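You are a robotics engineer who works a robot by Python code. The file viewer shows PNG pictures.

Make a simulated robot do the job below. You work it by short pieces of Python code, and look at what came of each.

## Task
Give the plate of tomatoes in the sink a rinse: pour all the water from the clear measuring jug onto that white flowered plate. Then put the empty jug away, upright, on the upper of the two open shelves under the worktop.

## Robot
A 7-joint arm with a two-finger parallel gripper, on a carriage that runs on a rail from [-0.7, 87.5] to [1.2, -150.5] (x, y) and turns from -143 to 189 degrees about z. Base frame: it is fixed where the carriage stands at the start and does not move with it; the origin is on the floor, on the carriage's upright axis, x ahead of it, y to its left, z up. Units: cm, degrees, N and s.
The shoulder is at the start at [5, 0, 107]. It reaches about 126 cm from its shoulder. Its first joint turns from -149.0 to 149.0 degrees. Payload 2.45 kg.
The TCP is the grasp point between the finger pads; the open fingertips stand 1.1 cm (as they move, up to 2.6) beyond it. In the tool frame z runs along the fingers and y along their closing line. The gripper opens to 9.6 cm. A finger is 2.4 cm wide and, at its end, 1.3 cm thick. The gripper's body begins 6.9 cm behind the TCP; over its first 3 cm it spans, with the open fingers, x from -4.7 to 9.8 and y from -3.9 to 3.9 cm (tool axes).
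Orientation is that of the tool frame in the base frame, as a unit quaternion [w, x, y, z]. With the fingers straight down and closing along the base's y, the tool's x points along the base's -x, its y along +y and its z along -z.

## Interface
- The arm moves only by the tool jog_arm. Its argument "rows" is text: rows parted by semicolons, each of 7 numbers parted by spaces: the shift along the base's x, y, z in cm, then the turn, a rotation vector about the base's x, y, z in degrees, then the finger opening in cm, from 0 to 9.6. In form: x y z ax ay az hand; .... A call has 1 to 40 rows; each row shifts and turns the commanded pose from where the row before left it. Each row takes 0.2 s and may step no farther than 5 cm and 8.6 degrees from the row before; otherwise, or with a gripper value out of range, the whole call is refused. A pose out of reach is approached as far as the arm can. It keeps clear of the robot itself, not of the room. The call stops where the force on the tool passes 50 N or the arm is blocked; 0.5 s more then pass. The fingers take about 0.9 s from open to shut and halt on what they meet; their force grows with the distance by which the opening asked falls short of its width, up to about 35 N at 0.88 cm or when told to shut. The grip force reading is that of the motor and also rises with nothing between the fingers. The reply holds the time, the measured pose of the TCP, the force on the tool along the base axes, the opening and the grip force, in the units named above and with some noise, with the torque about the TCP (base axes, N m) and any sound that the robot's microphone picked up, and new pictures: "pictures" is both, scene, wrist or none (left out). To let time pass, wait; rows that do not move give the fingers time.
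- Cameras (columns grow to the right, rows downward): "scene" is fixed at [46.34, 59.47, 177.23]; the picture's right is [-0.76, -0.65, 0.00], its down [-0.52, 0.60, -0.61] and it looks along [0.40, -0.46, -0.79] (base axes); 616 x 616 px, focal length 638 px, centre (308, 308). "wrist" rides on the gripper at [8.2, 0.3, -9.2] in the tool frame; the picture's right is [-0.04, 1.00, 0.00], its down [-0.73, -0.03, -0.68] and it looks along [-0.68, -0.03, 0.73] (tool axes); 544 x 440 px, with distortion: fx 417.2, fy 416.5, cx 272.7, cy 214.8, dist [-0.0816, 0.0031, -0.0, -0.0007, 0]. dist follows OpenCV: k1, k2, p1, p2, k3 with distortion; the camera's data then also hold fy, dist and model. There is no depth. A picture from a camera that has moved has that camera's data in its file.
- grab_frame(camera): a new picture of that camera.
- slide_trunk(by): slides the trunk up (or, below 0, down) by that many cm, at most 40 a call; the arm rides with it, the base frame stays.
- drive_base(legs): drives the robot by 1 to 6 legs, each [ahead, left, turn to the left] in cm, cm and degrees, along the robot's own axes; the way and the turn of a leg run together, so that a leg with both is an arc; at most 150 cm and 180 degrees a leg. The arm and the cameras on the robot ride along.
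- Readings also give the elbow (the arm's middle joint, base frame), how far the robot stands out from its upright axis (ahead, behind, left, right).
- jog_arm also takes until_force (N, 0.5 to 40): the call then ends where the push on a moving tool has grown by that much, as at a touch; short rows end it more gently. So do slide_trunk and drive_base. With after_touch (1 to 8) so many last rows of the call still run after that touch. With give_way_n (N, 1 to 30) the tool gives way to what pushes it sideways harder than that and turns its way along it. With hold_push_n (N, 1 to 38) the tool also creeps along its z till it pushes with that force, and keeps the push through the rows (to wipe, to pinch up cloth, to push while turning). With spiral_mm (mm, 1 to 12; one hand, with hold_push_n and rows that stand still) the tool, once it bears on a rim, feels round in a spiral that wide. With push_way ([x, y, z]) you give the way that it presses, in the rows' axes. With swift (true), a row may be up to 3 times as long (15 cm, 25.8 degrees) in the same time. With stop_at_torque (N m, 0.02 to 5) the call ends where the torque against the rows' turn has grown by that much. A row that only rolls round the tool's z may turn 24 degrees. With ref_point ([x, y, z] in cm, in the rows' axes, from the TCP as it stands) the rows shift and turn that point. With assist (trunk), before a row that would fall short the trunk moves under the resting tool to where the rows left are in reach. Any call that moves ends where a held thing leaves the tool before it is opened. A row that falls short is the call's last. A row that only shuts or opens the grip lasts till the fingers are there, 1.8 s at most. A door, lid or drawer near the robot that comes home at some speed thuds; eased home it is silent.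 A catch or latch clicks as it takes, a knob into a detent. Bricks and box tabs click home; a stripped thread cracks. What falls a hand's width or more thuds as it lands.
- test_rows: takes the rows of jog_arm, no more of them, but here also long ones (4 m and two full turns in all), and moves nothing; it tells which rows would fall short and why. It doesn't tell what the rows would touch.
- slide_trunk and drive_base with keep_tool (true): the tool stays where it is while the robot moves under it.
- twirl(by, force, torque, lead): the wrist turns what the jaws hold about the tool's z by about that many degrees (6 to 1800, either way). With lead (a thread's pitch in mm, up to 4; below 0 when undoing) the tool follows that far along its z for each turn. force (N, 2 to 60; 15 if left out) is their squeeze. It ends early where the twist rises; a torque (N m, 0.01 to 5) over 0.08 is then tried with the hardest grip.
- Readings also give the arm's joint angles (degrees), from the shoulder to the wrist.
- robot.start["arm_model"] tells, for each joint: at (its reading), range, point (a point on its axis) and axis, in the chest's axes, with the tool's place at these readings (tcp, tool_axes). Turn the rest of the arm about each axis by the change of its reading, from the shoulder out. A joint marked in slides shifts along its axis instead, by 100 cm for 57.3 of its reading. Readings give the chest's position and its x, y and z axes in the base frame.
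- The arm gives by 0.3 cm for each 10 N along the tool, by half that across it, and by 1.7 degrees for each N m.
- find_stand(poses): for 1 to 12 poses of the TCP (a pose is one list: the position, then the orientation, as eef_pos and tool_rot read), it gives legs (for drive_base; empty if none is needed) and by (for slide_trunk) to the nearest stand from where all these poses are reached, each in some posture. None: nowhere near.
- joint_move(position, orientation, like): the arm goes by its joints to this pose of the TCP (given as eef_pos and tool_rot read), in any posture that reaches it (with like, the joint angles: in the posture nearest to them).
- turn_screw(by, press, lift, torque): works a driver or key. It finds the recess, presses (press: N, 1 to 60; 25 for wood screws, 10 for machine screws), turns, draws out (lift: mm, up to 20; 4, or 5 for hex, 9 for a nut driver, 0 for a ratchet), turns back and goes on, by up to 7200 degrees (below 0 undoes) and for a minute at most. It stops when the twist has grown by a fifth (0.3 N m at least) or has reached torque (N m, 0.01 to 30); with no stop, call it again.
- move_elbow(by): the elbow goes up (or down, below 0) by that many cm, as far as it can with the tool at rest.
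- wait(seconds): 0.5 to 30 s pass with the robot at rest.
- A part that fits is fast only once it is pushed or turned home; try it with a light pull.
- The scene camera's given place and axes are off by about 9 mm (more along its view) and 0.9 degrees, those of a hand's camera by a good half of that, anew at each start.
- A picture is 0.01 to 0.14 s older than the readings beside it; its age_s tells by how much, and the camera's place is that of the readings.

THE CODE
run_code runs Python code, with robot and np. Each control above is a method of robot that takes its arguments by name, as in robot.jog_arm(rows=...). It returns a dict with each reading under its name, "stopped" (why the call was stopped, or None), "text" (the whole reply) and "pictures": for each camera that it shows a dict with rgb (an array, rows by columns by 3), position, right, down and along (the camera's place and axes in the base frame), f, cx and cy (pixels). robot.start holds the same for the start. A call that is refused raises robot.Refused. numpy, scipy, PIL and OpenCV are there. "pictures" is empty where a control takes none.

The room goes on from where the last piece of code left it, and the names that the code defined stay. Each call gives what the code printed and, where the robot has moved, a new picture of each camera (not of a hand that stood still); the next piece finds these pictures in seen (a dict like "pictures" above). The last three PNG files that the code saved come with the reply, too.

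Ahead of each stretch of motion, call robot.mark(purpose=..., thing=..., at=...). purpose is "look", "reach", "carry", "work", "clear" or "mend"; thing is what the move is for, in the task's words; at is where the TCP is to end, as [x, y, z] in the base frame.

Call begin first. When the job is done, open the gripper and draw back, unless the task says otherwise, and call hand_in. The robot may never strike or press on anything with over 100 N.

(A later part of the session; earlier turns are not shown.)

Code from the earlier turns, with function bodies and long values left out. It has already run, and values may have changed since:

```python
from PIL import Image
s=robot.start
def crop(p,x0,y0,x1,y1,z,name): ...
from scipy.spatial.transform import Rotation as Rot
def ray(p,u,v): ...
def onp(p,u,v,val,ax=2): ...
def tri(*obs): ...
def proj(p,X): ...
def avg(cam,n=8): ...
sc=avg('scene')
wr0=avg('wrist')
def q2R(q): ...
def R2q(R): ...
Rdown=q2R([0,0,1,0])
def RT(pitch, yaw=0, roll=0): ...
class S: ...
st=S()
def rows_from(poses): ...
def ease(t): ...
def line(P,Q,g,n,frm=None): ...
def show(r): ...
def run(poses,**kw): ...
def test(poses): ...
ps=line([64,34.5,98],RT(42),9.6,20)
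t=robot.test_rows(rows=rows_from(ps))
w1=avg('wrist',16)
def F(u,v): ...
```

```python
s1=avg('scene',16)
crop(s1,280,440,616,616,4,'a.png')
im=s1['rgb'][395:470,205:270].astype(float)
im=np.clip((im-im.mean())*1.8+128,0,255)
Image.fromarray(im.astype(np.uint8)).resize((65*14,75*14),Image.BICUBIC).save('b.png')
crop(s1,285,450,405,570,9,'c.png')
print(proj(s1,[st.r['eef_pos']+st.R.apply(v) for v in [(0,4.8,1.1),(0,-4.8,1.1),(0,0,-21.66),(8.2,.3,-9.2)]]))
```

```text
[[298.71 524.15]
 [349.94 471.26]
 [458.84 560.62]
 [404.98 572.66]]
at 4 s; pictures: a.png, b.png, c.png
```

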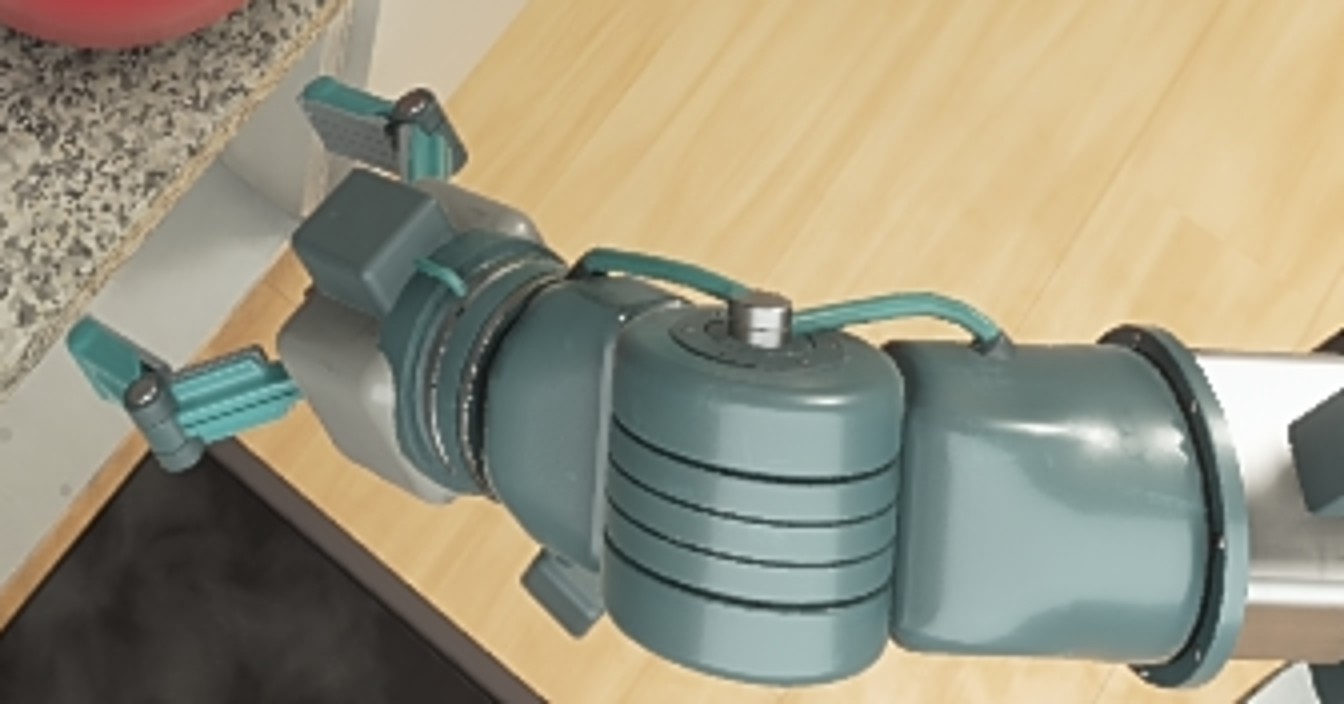

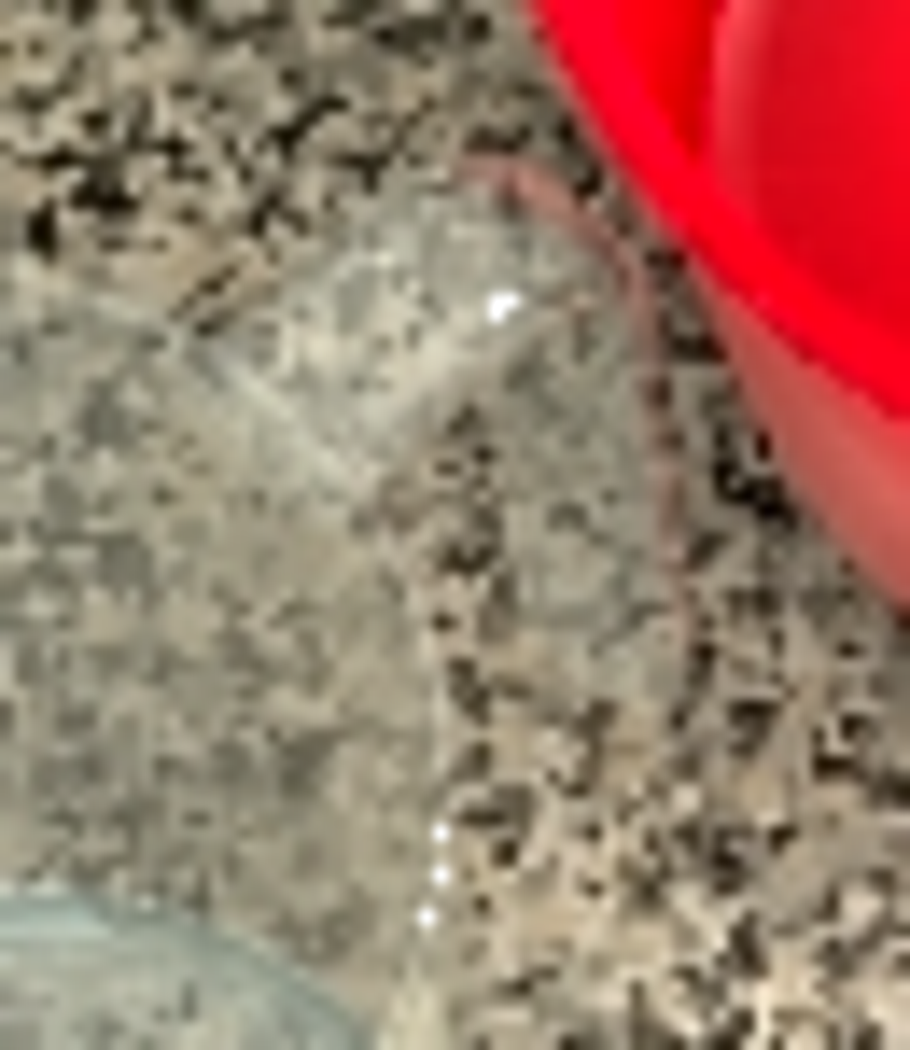

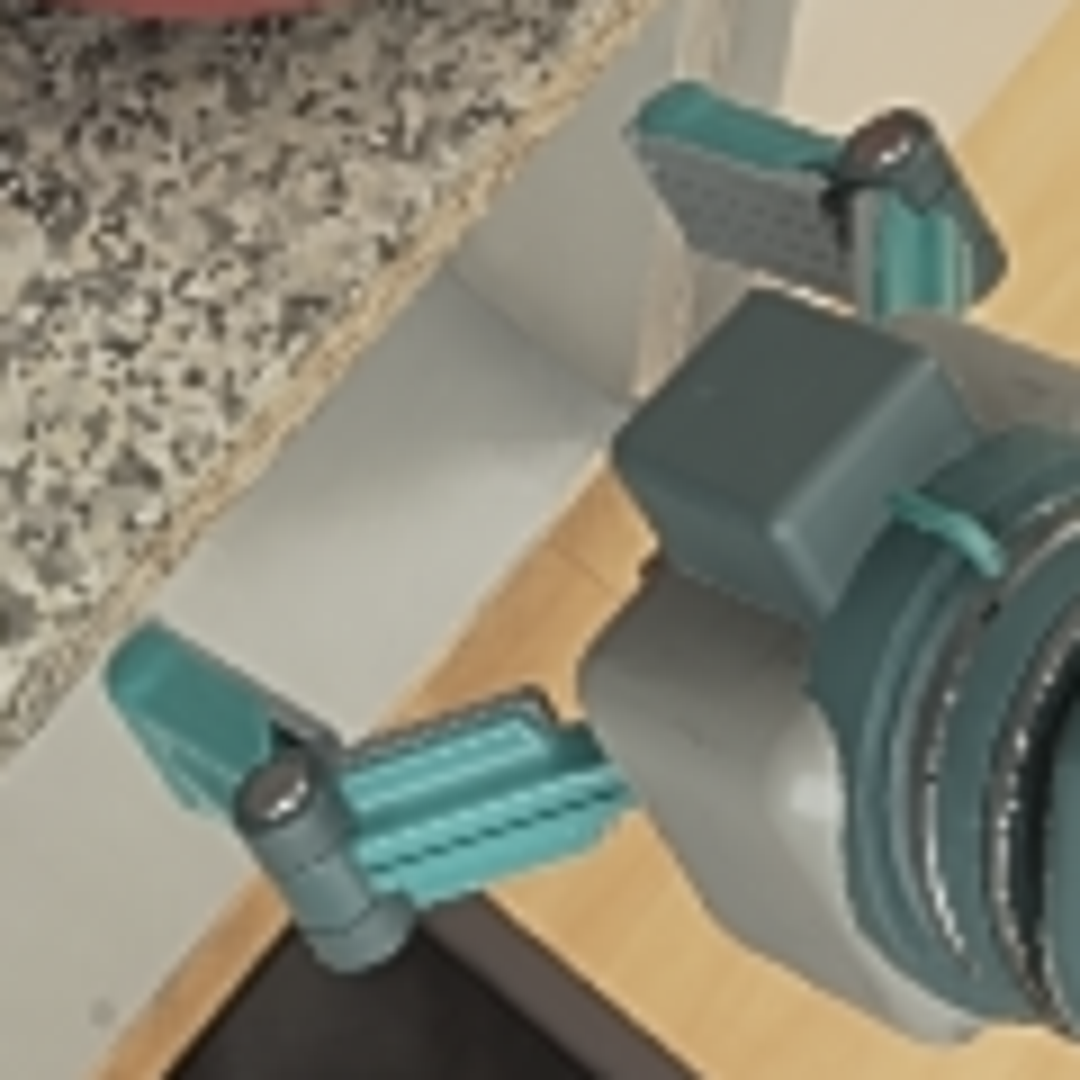

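```python
from scipy.optimize import least_squares
def adj(p,d):
    q=dict(p);A=np.c_[p['right'],p['down'],p['along']]
    A2=A@Rot.from_rotvec(d[3:6],degrees=True).as_matrix()
    q['position']=np.array(p['position'])+A@d[:3];q['right'],q['down'],q['along']=A2.T;return q
P0=np.array(s['eef_pos']);P1=np.array(st.r['eef_pos']);R1=q2R(st.r['tool_rot'])
def C(u,v): return (u/2-.5,v/2-.5)
def Cc(u,v): return (285+u/9-.5,450+v/9-.5)
pairs=[(C(875,397),0,C(287,483)),(C(839.5,425),0,C(381,484)),(C(896,439),0,C(331,421)),(C(781,415),0,C(420,532)),(C(703,453),0,C(754,648)),(C(967,571),0,C(753,217)),
 (C(24,727),1,F(401,777)),(C(234,137),1,F(903,291)),(C(188,198),1,F(845,358)),(C(1041,543),0,C(206,91)),(C(1000,592),0,C(360,79))]
fing=[(F(305,683),F(1118,655)),(F(342,548),F(1058,520)),(F(158,418),F(1275,380)),(F(240,268),F(1175,245))]
W=[wr0,w1]
X0=[tri((sc,*a),(W[i],*b))[0] for a,i,b in pairs]
def res(x):
    S_=adj(sc,x[:6]);Ws=[adj(w,x[6:12]) for w in W];hw,zt,zr=x[12:15];X=x[15:].reshape(-1,3)
    r=[x[:3]/.7,x[3:6]/.6,x[6:9]/.35,x[9:12]/.35,[(hw-1.1)/.1,(zt-.95)/.15,(zr+3.6)/.6]]
    for (a,i,b),P in zip(pairs,X): r+=[(proj(S_,P)[0]-a)/.8,(proj(Ws[i],P)[0]-b)/1.2]
    for (a,b),(xx,zz) in zip(fing,[(hw,zt),(-hw,zt),(hw,zr),(-hw,zr)]):
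        r+=[(proj(Ws[0],P0+Rdown.apply([xx,4.8,zz]))[0]-a)/2.5,(proj(Ws[0],P0+Rdown.apply([xx,-4.8,zz]))[0]-b)/2.5]
    for uv,v in [(Cc(150,622),(-hw,4.8,zt)),(Cc(625,130),(-hw,-4.8,zt)),(Cc(688,250),(hw,-4.8,zt))]:
        r.append((proj(S_,P1+R1.apply(v))[0]-uv)/1.2)
    return np.concatenate(r)
o=least_squares(res,np.r_[np.zeros(12),1.1,.95,-3.6,np.ravel(X0)])
print(o.x[:15],o.cost);print(o.x[15:].reshape(-1,3));print(res(o.x))
dS,dW=o.x[:6],o.x[6:12]
S_=adj(sc,dS);W1=adj(w1,dW);W0=adj(wr0,dW)
def B(u,v): return (205+u/14-.5,395+v/14-.5)
def A(u,v): return (120+u/6-.5,380+v/6-.5)
def circ(P):
    P=np.array(P)[:,:2];c=np.linalg.lstsq(np.c_[2*P,np.ones(len(P))],(P**2).sum(1),rcond=None)[0];return c[:2],np.sqrt(c[2]+c[0]**2+c[1]**2)
for n,uv in [('h out',(707,760)),('h in',(673,760)),('h out low',(707,900)),('h in low',(676,900)),('h bottom',(690,925)),('h top',(600,560)),('wall',(548,700)),('wall low',(538,1000)),('rim',(550,535)),('red rim',(747,682)),('red wall',(767,712)),('red low',(805,1000)),('spout',(95,540))]:
    print(n,onp(W1,*F(*uv),80.5,0))
print('rim',circ([onp(S_,*A(*uv),100.6) for uv in [(163,420),(270,268),(340,228),(420,206),(697,450),(694,483),(597,640),(520,685),(460,707)]]))
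print('spout',onp(S_,*A(165,700),100.6))
print('handle',[onp(S_,*B(*uv),99.8) for uv in [(205,350),(355,485),(500,308),(430,180),(580,290)]])
print('red',circ([onp(S_,*C(*uv),96.6) for uv in [(480,750),(746,750),(612,636),(612,866),(520,668),(705,668)]]))
print('water',circ([onp(S_,*A(*uv),88.4) for uv in [(303,690),(510,472),(380,525),(670,535),(490,865),(350,810)]]))
print('edge',[onp(S_,*uv,86.5) for uv in [(215,612),(300,516),(390,408),(545,208)]])
```

```text
[-0.05 -0.36  0.88 -0.5  -0.49 -0.06  0.46 -0.19  0.16  0.15 -0.34  0.31
  1.15  0.78 -3.35] 15.685332338970216
[[ 97.33 -43.67  73.5 ]
 [ 97.82 -37.23  73.41]
 [ 91.52 -39.22  73.81]
 [104.86 -35.76  71.71]
 [ 99.76 -13.74  85.81]
 [ 71.66 -17.35  86.2 ]
 [120.97  49.02  88.1 ]
 [126.87  12.17 121.71]
 [129.39  16.12 117.26]
 [ 73.45 -44.45  64.98]
 [ 73.42 -35.42  64.68]]
[-0.07 -0.51  1.26 -0.83 -0.82 -0.11  1.31 -0.55  0.46  0.44 -0.97  0.89
  0.46 -1.13  0.41  0.    0.21 -0.09  0.16  0.03  0.29 -0.12  0.23  0.02
  0.13 -0.05  0.1  -0.   -0.01  0.01 -0.01 -0.04 -0.34  0.13 -0.28  0.51
  0.84 -0.11  0.55 -0.02  0.03 -0.05  0.02 -0.01  0.01 -0.02  0.01 -0.26
  0.17 -0.54  0.17 -0.05 -0.07  0.01 -0.07 -0.34 -0.45  0.04 -0.42  1.13
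 -1.48 -0.93 -1.01  1.48  0.15 -1.4  -0.48 -2.08  1.3   1.43  0.04  0.49
  0.31  0.61  0.07  0.12 -0.94 -0.31  0.15  0.33 -0.14]
h out [80.5  33.32 94.19]
h in [80.5  34.26 94.24]
h out low [80.5  33.46 90.34]
h in low [80.5  34.32 90.39]
h bottom [80.5  33.96 89.68]
h top [80.5  36.07 99.8 ]
wall [80.5  37.61 96.02]
wall low [80.5  38.18 87.87]
rim [ 80.5   37.41 100.53]
red rim [80.5  32.13 96.29]
red wall [80.5  31.6  95.43]
red low [80.5  30.84 87.38]
spout [ 80.5   49.75 100.78]
rim (array([81.19, 43.15]), np.float64(5.790347465074923))
spout [ 81.16  50.42 100.6 ]
handle [array([82.36, 37.11, 99.8 ]), array([80.26, 37.17, 99.8 ]), array([80.54, 34.94, 99.8 ]), array([82.03, 34.41, 99.8 ]), array([80.1, 34.3, 99.8])]
red (array([79.88, 22.39]), np.float64(9.783048189630188))
water (array([81.21, 43.1 ]), np.float64(4.848941577797796))
edge [array([68.79, 53.15, 86.5 ]), array([68.78, 36.43, 86.5 ]), array([69.45, 14.15, 86.5 ]), array([ 72.96, -42.54,  86.5 ])]
at 4 s; pictures: none, as the robot has not moved
```

```python
robot.mark(purpose='reach',thing='clear measuring jug',at=[80.5,34.0,92.2])
ps=line([75.8,34.5,92.3],RT(34,-6),1.8,12)
ps=[(p,q,1.8) for p,q,g in ps]
r=run(ps)
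w2=avg('wrist',12);s2=avg('scene');W2=adj(w2,dW)
Image.fromarray(w2['rgb'][::-1,::-1]).resize((1360,1100),Image.BICUBIC).save('a.png')
crop(s2,180,370,380,570,5,'b.png')
```

```text
time_s: 7.2
eef_pos: [75.64, 34.37, 92.3]
tool_rot: [0.469, 0.046, 0.882, -0.025]
force: [-0.2, 0.5, 0.1]
torque: [0.0, -0.03, -0.02]
gripper_width: 1.76
grip_force: 0.2
joint angles: [-34.5, 87.6, 6.1, 4.3, -45.4, -49.3, 59.0]
elbow: [49.72, 30.3, 104.89]
joints allow a turn about the tool's z of: [110.0, -230.0]
trunk travel left (down, up): [-57.5, 13.5]
robot x, y, heading: [0.28, -0.31, 0.2]
stands out: [78.7, 21.8, 108.5, 171.6]
chest position: [-0.06, -0.03, 106.97]
chest axes: [[1.0, 0.0, 0.0], [0.0, 1.0, 0.0], [0.0, 0.0, 1.0]]
at 7 s; pictures: scene, wrist, a.png, b.png
```

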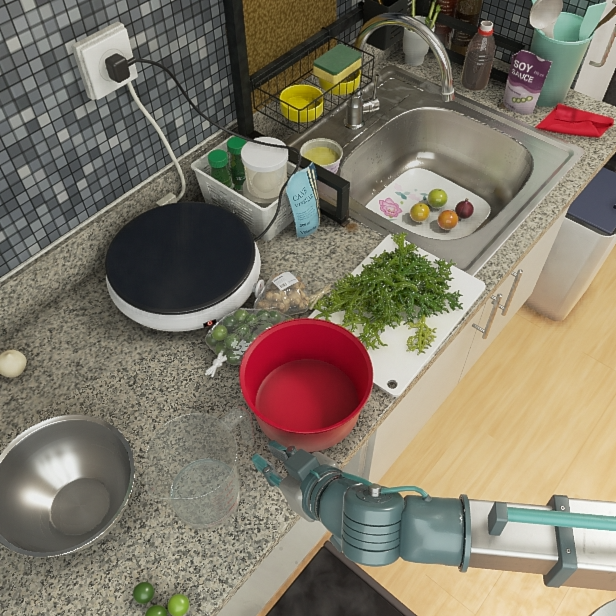

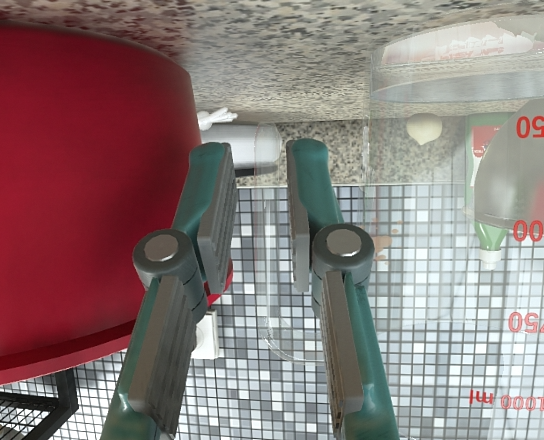

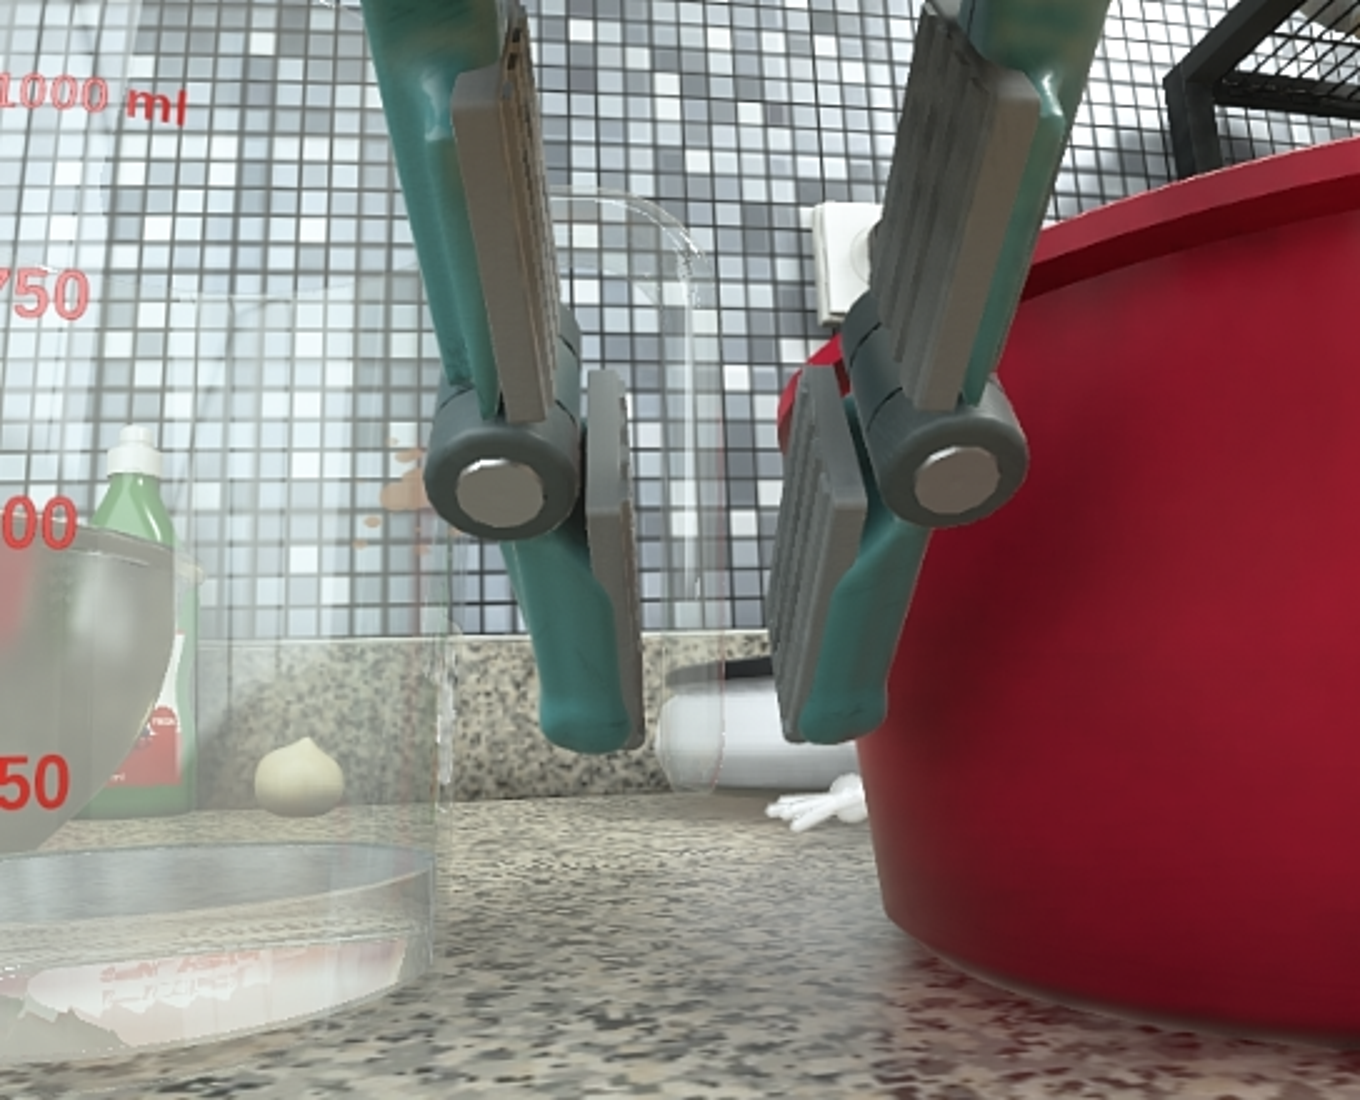

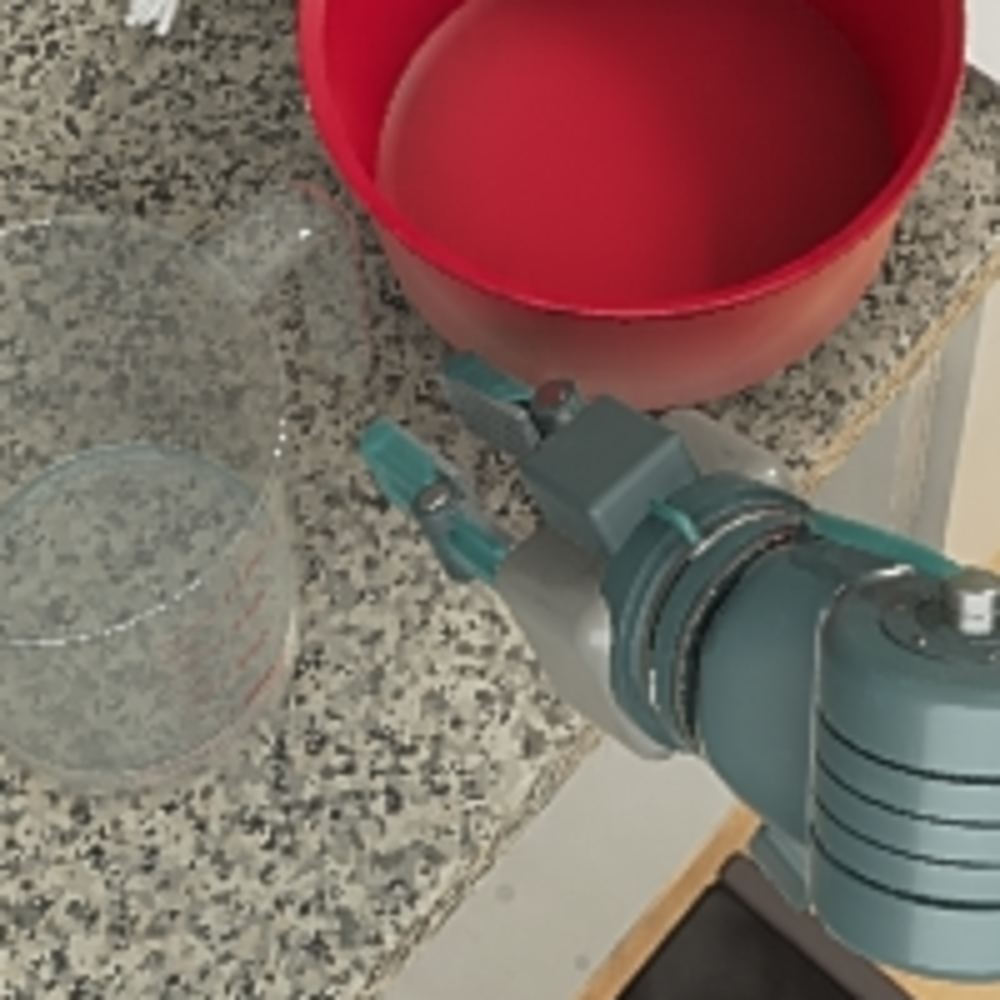

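```python
P2=np.array(st.r['eef_pos']);R2=q2R(st.r['tool_rot'])
for n,uv in [('out',(724,700)),('in',(663,700)),('out hi',(722,400)),('in hi',(662,400)),('bottom',(692,793)),('top',(590,190)),('red rim',(778,420)),('wall',(445,700))]:
    X=onp(W2,*F(*uv),81.1,0);print(n,X,R2.inv().apply(X-P2))
print('bottom',tri((W1,*F(690,925)),(W2,*F(692,793))))
print('250 zero',tri((W1,*F(355,979)),(W2,*F(50,782))))
print('750 zero',tri((W1,*F(346,733)),(W2,*F(71,294))))
print('onion',tri((W1,*F(401,777)),(W2,*F(299,781))))
def tool_pt(W,P,R,uv,x):
    o,d=ray(W,*uv);o=R.inv().apply(o-P);d=R.inv().apply(d);return o+d*(x-o[0])/d[0]
for n,uv,x in [('L pad',(643,742),1.15),('R pad',(785,735),1.15),('L out',(541,720),1.0),('R out',(886,715),1.0),('Rkn out',(1028,465),1.6),('Lkn out',(425,480),1.6),('Rlink',(1105,2),1.0),('Llink',(363,2),1.0)]:
    print(n,tool_pt(W2,P2,R2,F(*uv),x))
print('base',[onp(W2,*F(*uv),86) for uv in [(432,975),(300,1040),(100,1085)]])
```

```text
out [81.1  33.29 90.84] [-1.88 -0.5   5.41]
in [81.1  34.32 90.87] [-1.86  0.52  5.3 ]
out hi [81.1  33.08 96.05] [-6.22 -0.71  2.52]
in hi [81.1  34.14 96.04] [-6.15  0.34  2.43]
bottom [81.1  33.89 89.33] [-0.6  0.1  6.2]
top [81.1  35.3  99.98] [-9.35  1.49  0.13]
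red rim [81.1  32.1  95.69] [-5.98 -1.69  2.81]
wall [81.1  37.88 90.99] [-1.75  4.06  4.93]
bottom (array([81.78, 33.82, 89.29]), [0.03, 0.03])
250 zero (array([76.61, 42.13, 90.03]), [0.04, 0.04])
750 zero (array([76.13, 41.99, 95.83]), [0.06, 0.06])
onion (array([122.83,  49.3 ,  87.84]), [0.06, 0.06])
L pad [1.15 0.86 1.88]
R pad [ 1.15 -0.88  1.86]
L out [1.   2.08 1.55]
R out [ 1.   -2.15  1.74]
Rkn out [ 1.6  -2.58 -2.94]
Lkn out [ 1.6   2.61 -2.99]
Rlink [ 1.   -2.41 -6.59]
Llink [ 1.    2.48 -6.64]
base [array([84.06, 38.44, 86.  ]), array([80.29, 40.02, 86.  ]), array([78.57, 42.26, 86.  ])]
at 7 s; pictures: none, as the robot has not moved
```

```python
st.p=st.p+np.array([-.13,-.11,-.05])
robot.mark(purpose='reach',thing='clear measuring jug',at=[80.85,34.05,91.9])
r=run(line([80.85,34.05,91.9],RT(34,-6),1.8,10),until_force=6)
if not r['stopped']:
    r=run([(st.p,st.R,0)]*3)
w3=avg('wrist',8);s3=avg('scene');W3=adj(w3,dW)
Image.fromarray(w3['rgb'][::-1,::-1]).resize((1360,1100),Image.BICUBIC).save('a.png')
crop(s3,120,350,340,550,5,'b.png')
```

```text
time_s: 10.0
eef_pos: [80.76, 34.08, 91.97]
tool_rot: [0.469, 0.046, 0.882, -0.025]
force: [0.1, 0.2, 0.3]
torque: [-0.02, 0.02, 0.0]
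gripper_width: 1.76
grip_force: 0.0
joint angles: [-31.9, 87.5, 7.3, 5.5, -43.9, -47.3, 56.7]
elbow: [54.02, 30.45, 104.63]
joints allow a turn about the tool's z of: [110.0, -230.0]
trunk travel left (down, up): [-57.5, 13.5]
robot x, y, heading: [0.28, -0.31, 0.2]
stands out: [83.8, 21.8, 108.5, 171.6]
chest position: [-0.06, -0.03, 106.97]
chest axes: [[1.0, 0.0, 0.0], [0.0, 1.0, 0.0], [0.0, 0.0, 1.0]]
time_s: 11.2
eef_pos: [80.8, 34.18, 91.91]
tool_rot: [0.469, 0.046, 0.882, -0.018]
force: [-1.5, 0.7, 1.1]
mean force: [-0.92, 0.2, 1.24]
torque: [0.34, -0.01, 0.16]
gripper_width: 1.0
grip_force: 35.2
joint angles: [-31.7, 87.5, 7.2, 5.4, -43.3, -46.7, 56.5]
elbow: [54.31, 30.18, 104.58]
joints allow a turn about the tool's z of: [110.0, -230.0]
trunk travel left (down, up): [-57.5, 13.5]
robot x, y, heading: [0.28, -0.31, 0.2]
stands out: [83.7, 21.9, 108.5, 171.6]
chest position: [-0.08, -0.03, 106.97]
chest axes: [[1.0, 0.0001, 0.0002], [-0.0001, 1.0, 0.0], [-0.0002, 0.0, 1.0]]
at 11 s; pictures: scene, wrist, a.png, b.png
```

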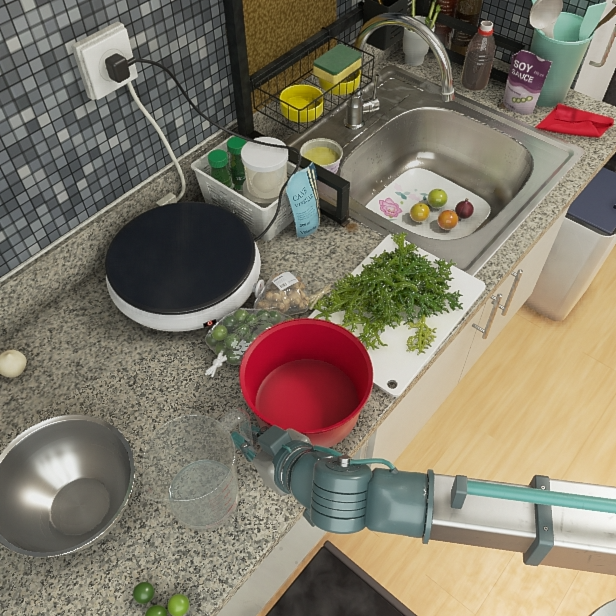

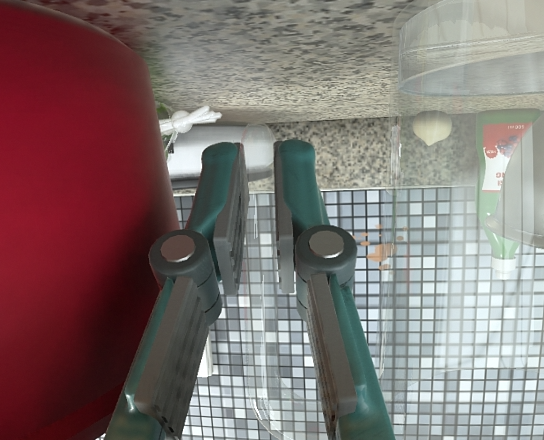

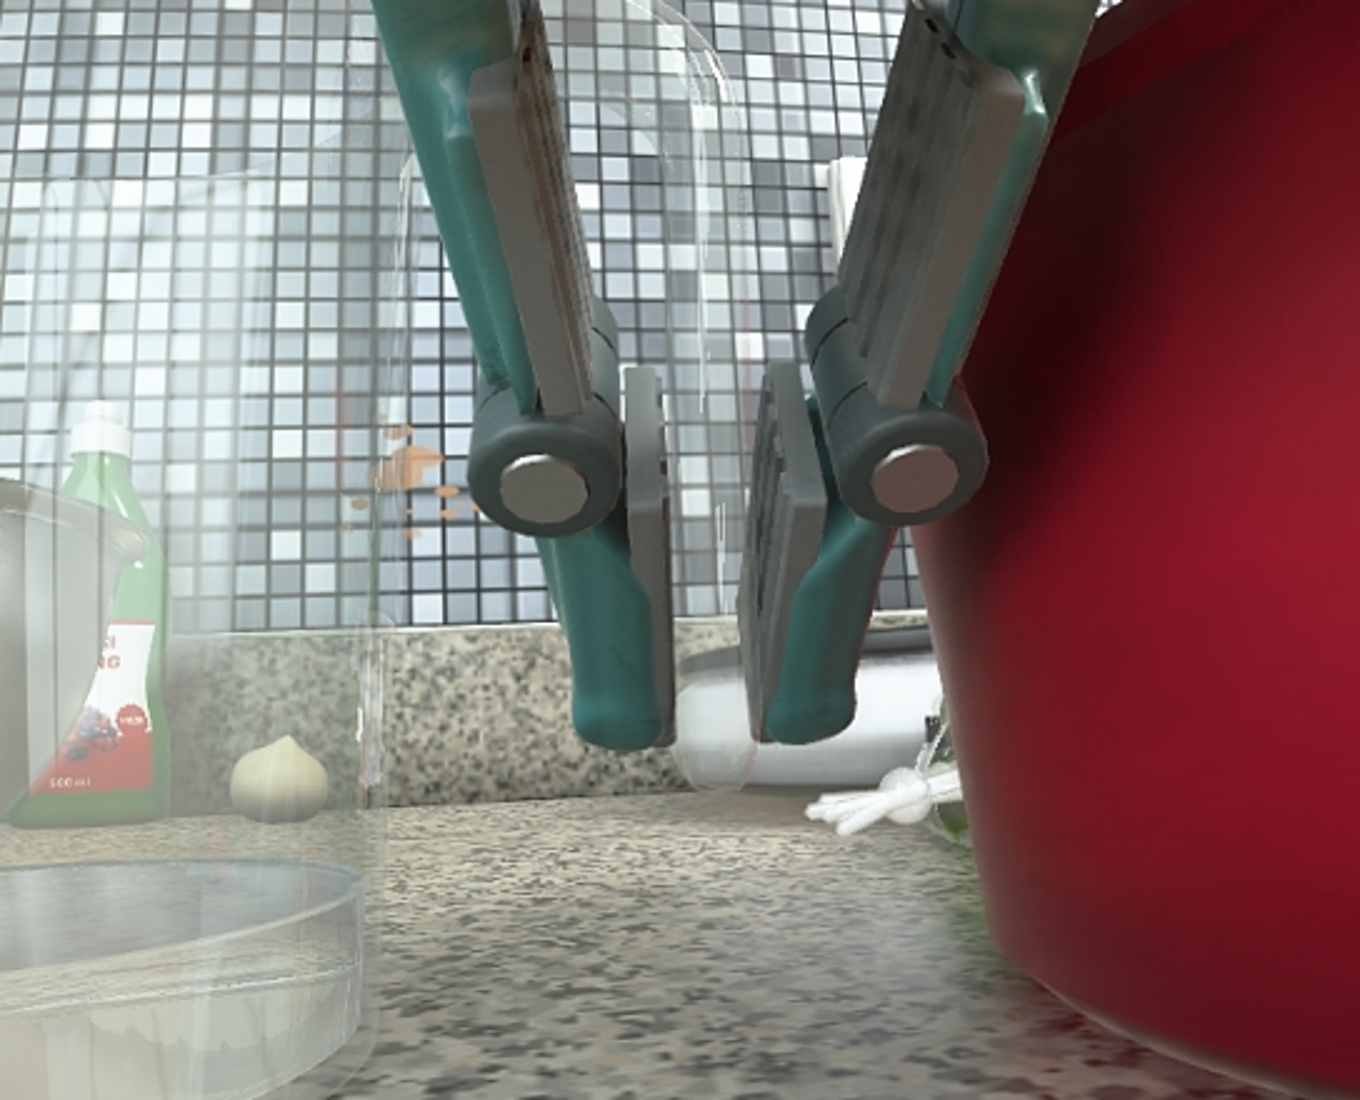

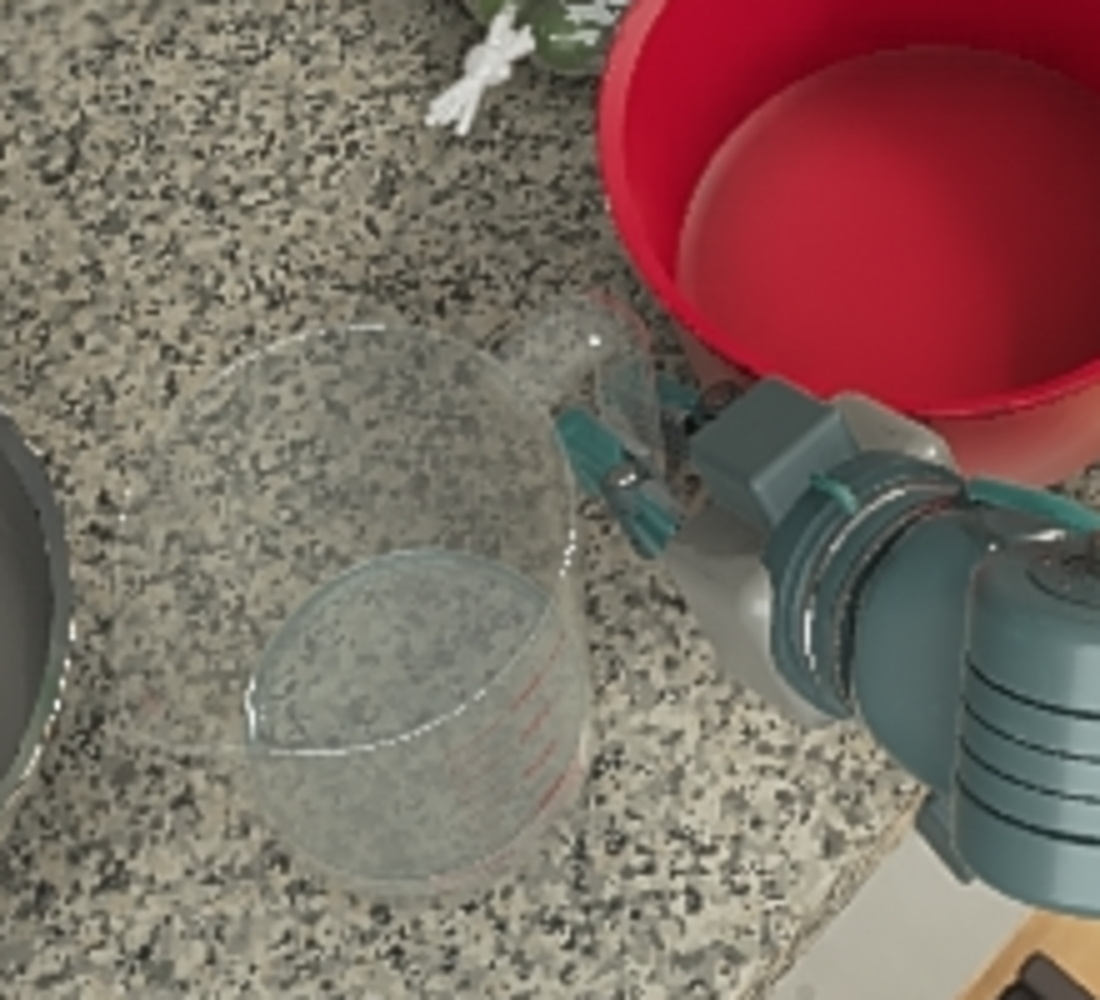

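```python
robot.mark(purpose='carry',thing='clear measuring jug',at=[79,35.3,107])
p0=st.p.copy();n=14;ps=[]
for i in range(1,n+1):
    e=ease(i/n);k=min(1,e/.16)
    ps.append((p0+[-1.85*min(1,e/.4),1.25*k,15.1*e],RT(34,-6,3*k),0))
r=run(ps+[ps[-1]]*3)
w4=avg('wrist',8);s4=avg('scene',12);W4=adj(w4,dW)
Image.fromarray(w4['rgb'][::-1,::-1]).resize((1360,1100),Image.BICUBIC).save('a.png')
crop(s4,80,320,280,520,6,'b.png')
```

```text
time_s: 14.6
eef_pos: [79.19, 35.2, 107.01]
tool_rot: [0.47, 0.059, 0.881, -0.002]
force: [-0.2, -0.6, -2.5]
mean force: [0.17, 0.02, -2.48]
torque: [-0.22, 0.04, -0.01]
gripper_width: 0.96
grip_force: 34.6
joint angles: [-33.0, 100.2, 7.2, 5.5, -36.9, -56.4, 49.0]
elbow: [53.07, 31.03, 117.37]
joints allow a turn about the tool's z of: [120.0, -220.0]
trunk travel left (down, up): [-57.5, 13.5]
robot x, y, heading: [0.28, -0.31, 0.2]
stands out: [82.1, 21.9, 108.5, 171.6]
chest position: [-0.04, -0.02, 106.97]
chest axes: [[1.0, 0.0, -0.0002], [0.0, 1.0, -0.0001], [0.0002, 0.0001, 1.0]]
at 15 s; pictures: scene, wrist, a.png, b.png
```

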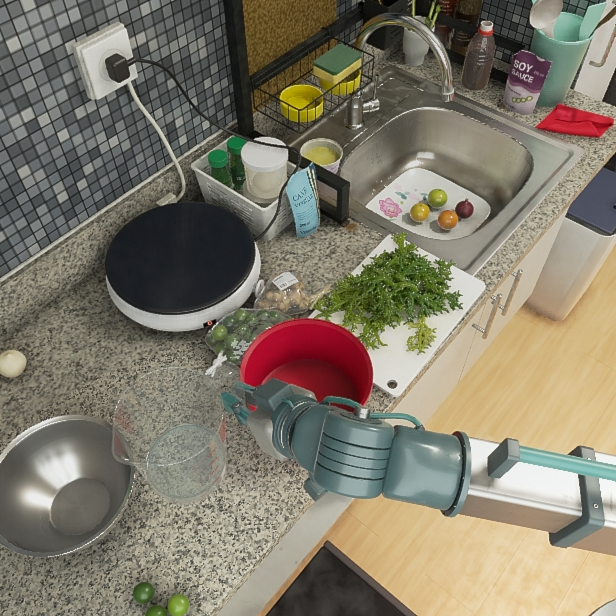

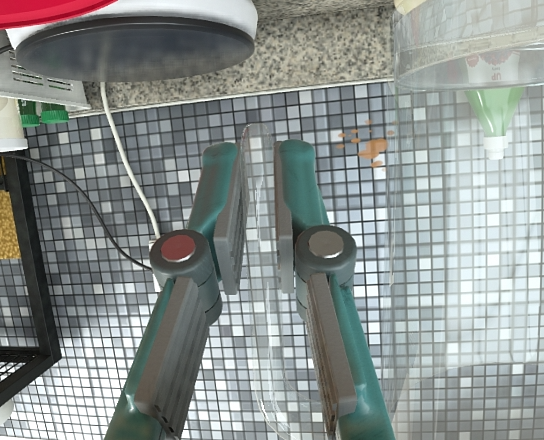

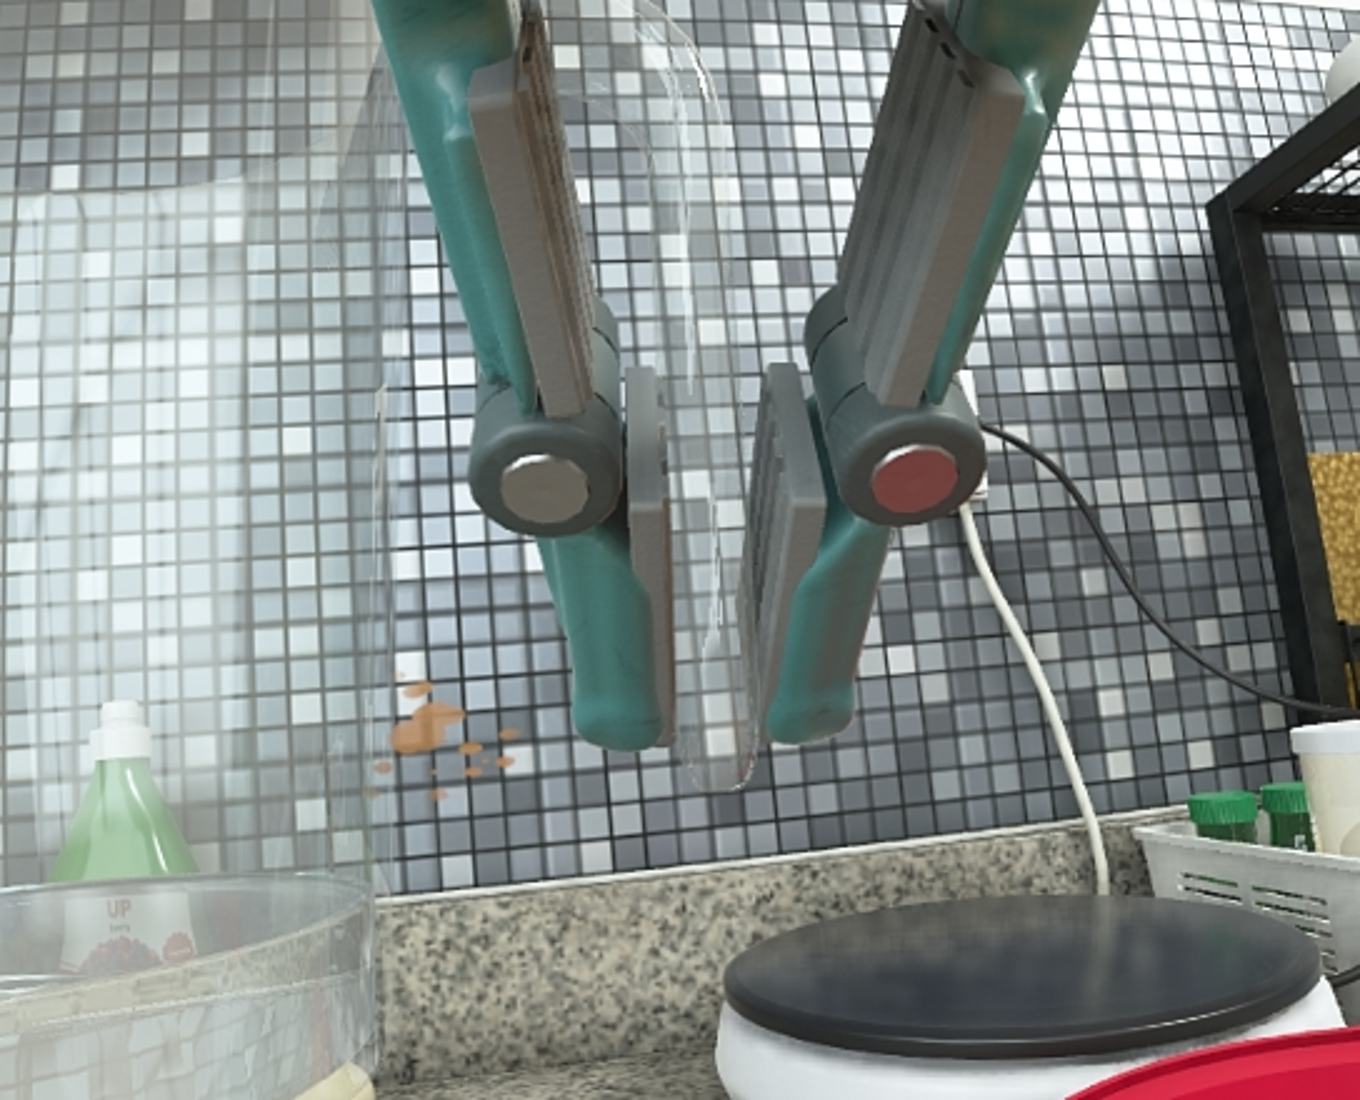

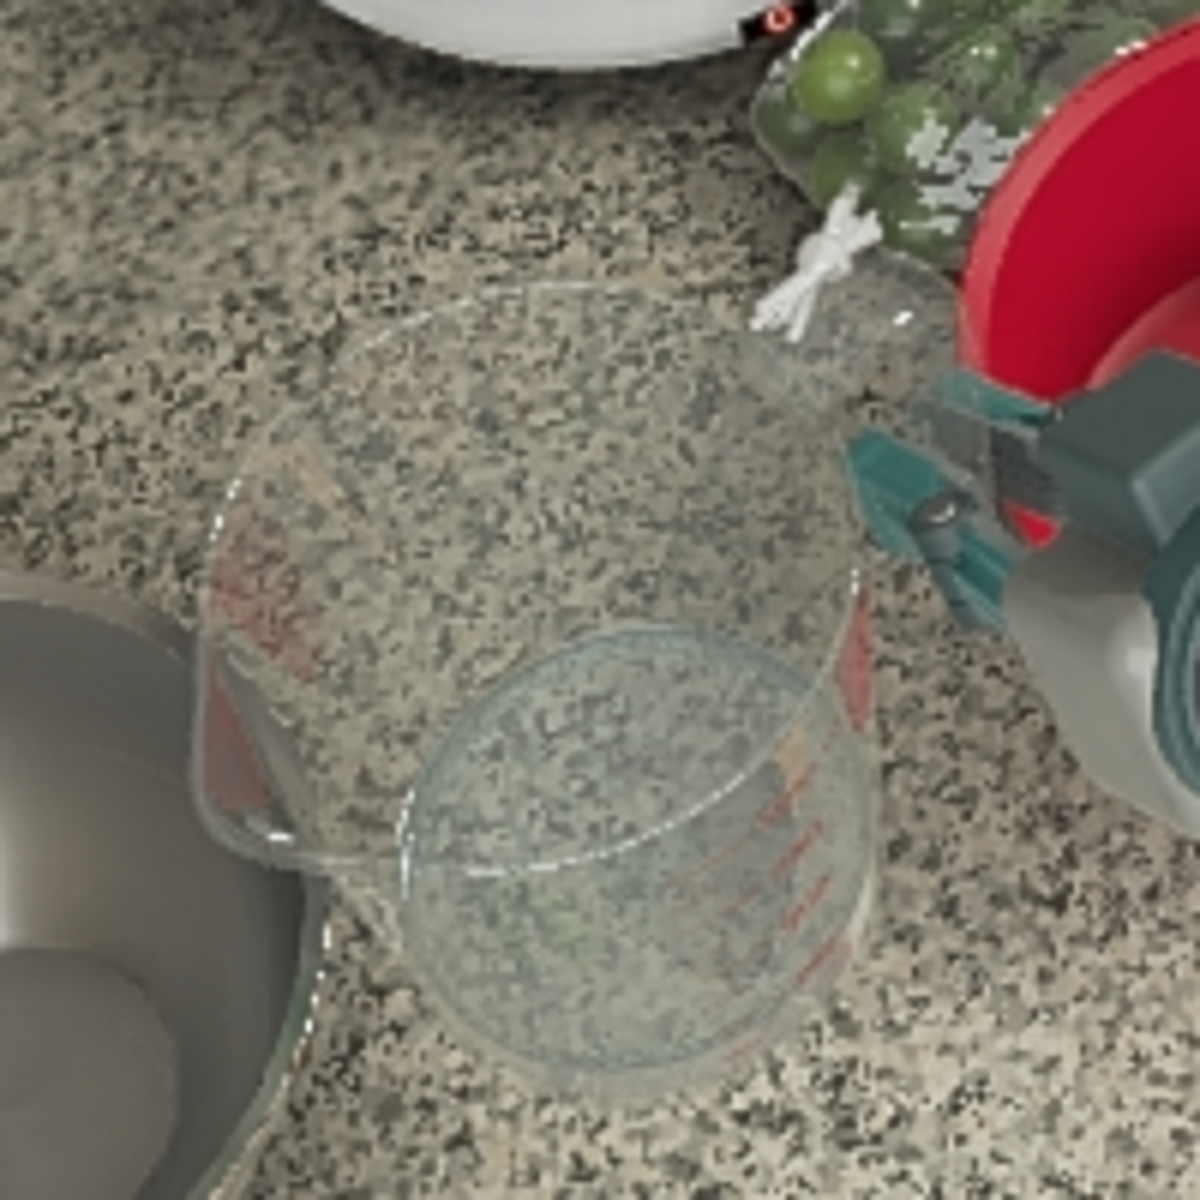

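```python
P4=np.array(st.r['eef_pos']);R4=q2R(st.r['tool_rot'])
def D(u,v): return (80+u/6-.5,320+v/6-.5)
rimuv=np.array([D(*a) for a in [(220,520),(236,485),(350,358),(430,312),(550,286),(855,578),(835,668),(735,780),(640,842),(500,872)]])
watuv=np.array([D(*a) for a in [(403,850),(480,700),(650,627),(820,690),(600,1070),(470,1020),(790,1000)]])
sp=np.array(D(218,835))
th=np.linspace(0,2*np.pi,720);cir=np.c_[np.cos(th),np.sin(th),0*th]
G=np.array([-.35,-9.35,5.9])
def jres(x):
    R=Rot.from_rotvec(x[:3],degrees=True);T=lambda v:P4+x[3:]+R.apply(np.array(v)-G)
    a=proj(S_,T(cir*5.79+[0,0,14.6]));b=proj(S_,T([0,0,2.4])+cir*4.85)
    return np.r_[[np.linalg.norm(a-u,axis=1).min() for u in rimuv],[np.linalg.norm(b-u,axis=1).min() for u in watuv],proj(S_,T([0,7.27,14.6]))[0]-sp,x[3:]/.15,x[1]/1.5]
o=least_squares(jres,[0,0,-5,0,0,0],diff_step=None,x_scale=1,method='trf',jac='3-point');print(o.x,o.cost)
RJ=Rot.from_rotvec(o.x[:3],degrees=True);RJt=R4.inv()*RJ
def jug2tool(v): return RJt.apply(np.array(v)-G)
print('lip tool',jug2tool([0,7.27,14.6]))
print('plate',[onp(S_,*C(*uv),73) for uv in [(733,410),(825,340),(850,338),(965,392),(981,418),(950,462)]])
print('plate w',[onp(W0,*C(*uv),73) for uv in [(518,422),(526,540),(490,575),(380,583),(260,575),(215,540)]])
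print('sink',[onp(S_,*C(*uv),86) for uv in [(682,345),(760,250),(850,213),(960,245),(1060,305),(1030,390),(900,480),(790,460)]])
for y in (-30,-35,-41,-47,-53,-58):
    print(y,onp(S_,*C(897,200),y,1),onp(S_,*C(800,35),y,1))
print('faucet base',tri((S_,*C(709,248)),(W0,*C(373,795))))
print('column top',onp(S_,*C(718,85),-41.5,1))
print('rack',onp(S_,*C(690,445),86),onp(S_,*C(690,372),-14,1))
```

```text
[ 0.15 -0.72 -1.24  0.02  0.02 -0.06] 4.908159351197306
lip tool [-5.88 16.99 -5.37]
plate [array([108.89, -31.62,  73.  ]), array([107.92, -48.61,  73.  ]), array([105.82, -50.91,  73.  ]), array([ 90.09, -51.83,  73.  ]), array([ 86.37, -49.28,  73.  ]), array([ 85.29, -40.92,  73.  ])]
plate w [array([ 92.85, -27.47,  73.  ]), array([104.61, -27.69,  73.  ]), array([108.69, -30.74,  73.  ]), array([109.37, -39.48,  73.  ]), array([108.03, -48.78,  73.  ]), array([103.71, -51.01,  73.  ])]
sink [array([111.35, -24.56,  86.  ]), array([114.91, -42.94,  86.  ]), array([111.13, -55.38,  86.  ]), array([ 98.12, -58.57,  86.  ]), array([ 84.18, -56.59,  86.  ]), array([ 79.78, -42.57,  86.  ]), array([ 82.85, -23.18,  86.  ]), array([ 92.53, -18.38,  86.  ])]
-30 [ 92.44 -30.   109.53] [104.39 -30.   120.33]
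-35 [ 95.   -35.   105.75] [107.62 -35.   117.15]
-41 [ 98.07 -41.   101.21] [111.5  -41.   113.35]
-47 [101.15 -47.    96.67] [115.38 -47.   109.54]
-53 [104.22 -53.    92.13] [119.26 -53.   105.73]
-58 [106.78 -58.    88.35] [122.5  -58.   102.55]
faucet base (array([120.19, -40.32,  85.26]), [0.06, 0.06])
column top [121.21 -41.5  104.37]
rack [101.29 -13.56  86.  ] [102.09 -14.    94.81]
at 15 s; pictures: none, as the robot has not moved
```

```python
robot.mark(purpose='carry',thing='clear measuring jug',at=[79,-44,104])
ps=line([79,-44,104],RT(34,-22,3),0,26)
ps=[(np.r_[p[:2],107-3*ease(np.clip((5-p[1])/49,0,1))],q,g) for p,q,g in ps]
t=robot.test_rows(rows=rows_from(ps))['text'];print(t)
if 'every row' in t:
    r=run(ps)
    w5=avg('wrist',8);s5=avg('scene',8);W5=adj(w5,dW)
    Image.fromarray(w5['rgb'][::-1,::-1]).resize((1360,1100),Image.BICUBIC).save('a.png')
    crop(s5,320,0,616,290,4,'b.png')
```

```text
every row is in reach
time_s: 20.4
eef_pos: [79.0, -44.22, 104.1]
tool_rot: [0.464, 0.181, 0.865, -0.069]
force: [1.1, -0.3, -2.2]
torque: [-0.25, 0.1, 0.04]
gripper_width: 0.96
grip_force: 34.9
joint angles: [33.6, 97.6, 7.3, 6.0, 16.1, -43.5, -16.0]
elbow: [53.99, -32.48, 114.99]
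joints allow a turn about the tool's z of: [190.0, -150.0]
trunk travel left (down, up): [-57.5, 13.5]
robot x, y, heading: [0.28, -0.31, 0.2]
stands out: [82.4, 21.9, 108.5, 171.6]
chest position: [-0.04, -0.04, 106.97]
chest axes: [[1.0, 0.0, -0.0002], [0.0, 1.0, 0.0001], [0.0002, -0.0001, 1.0]]
at 20 s; pictures: scene, wrist, a.png, b.png
```

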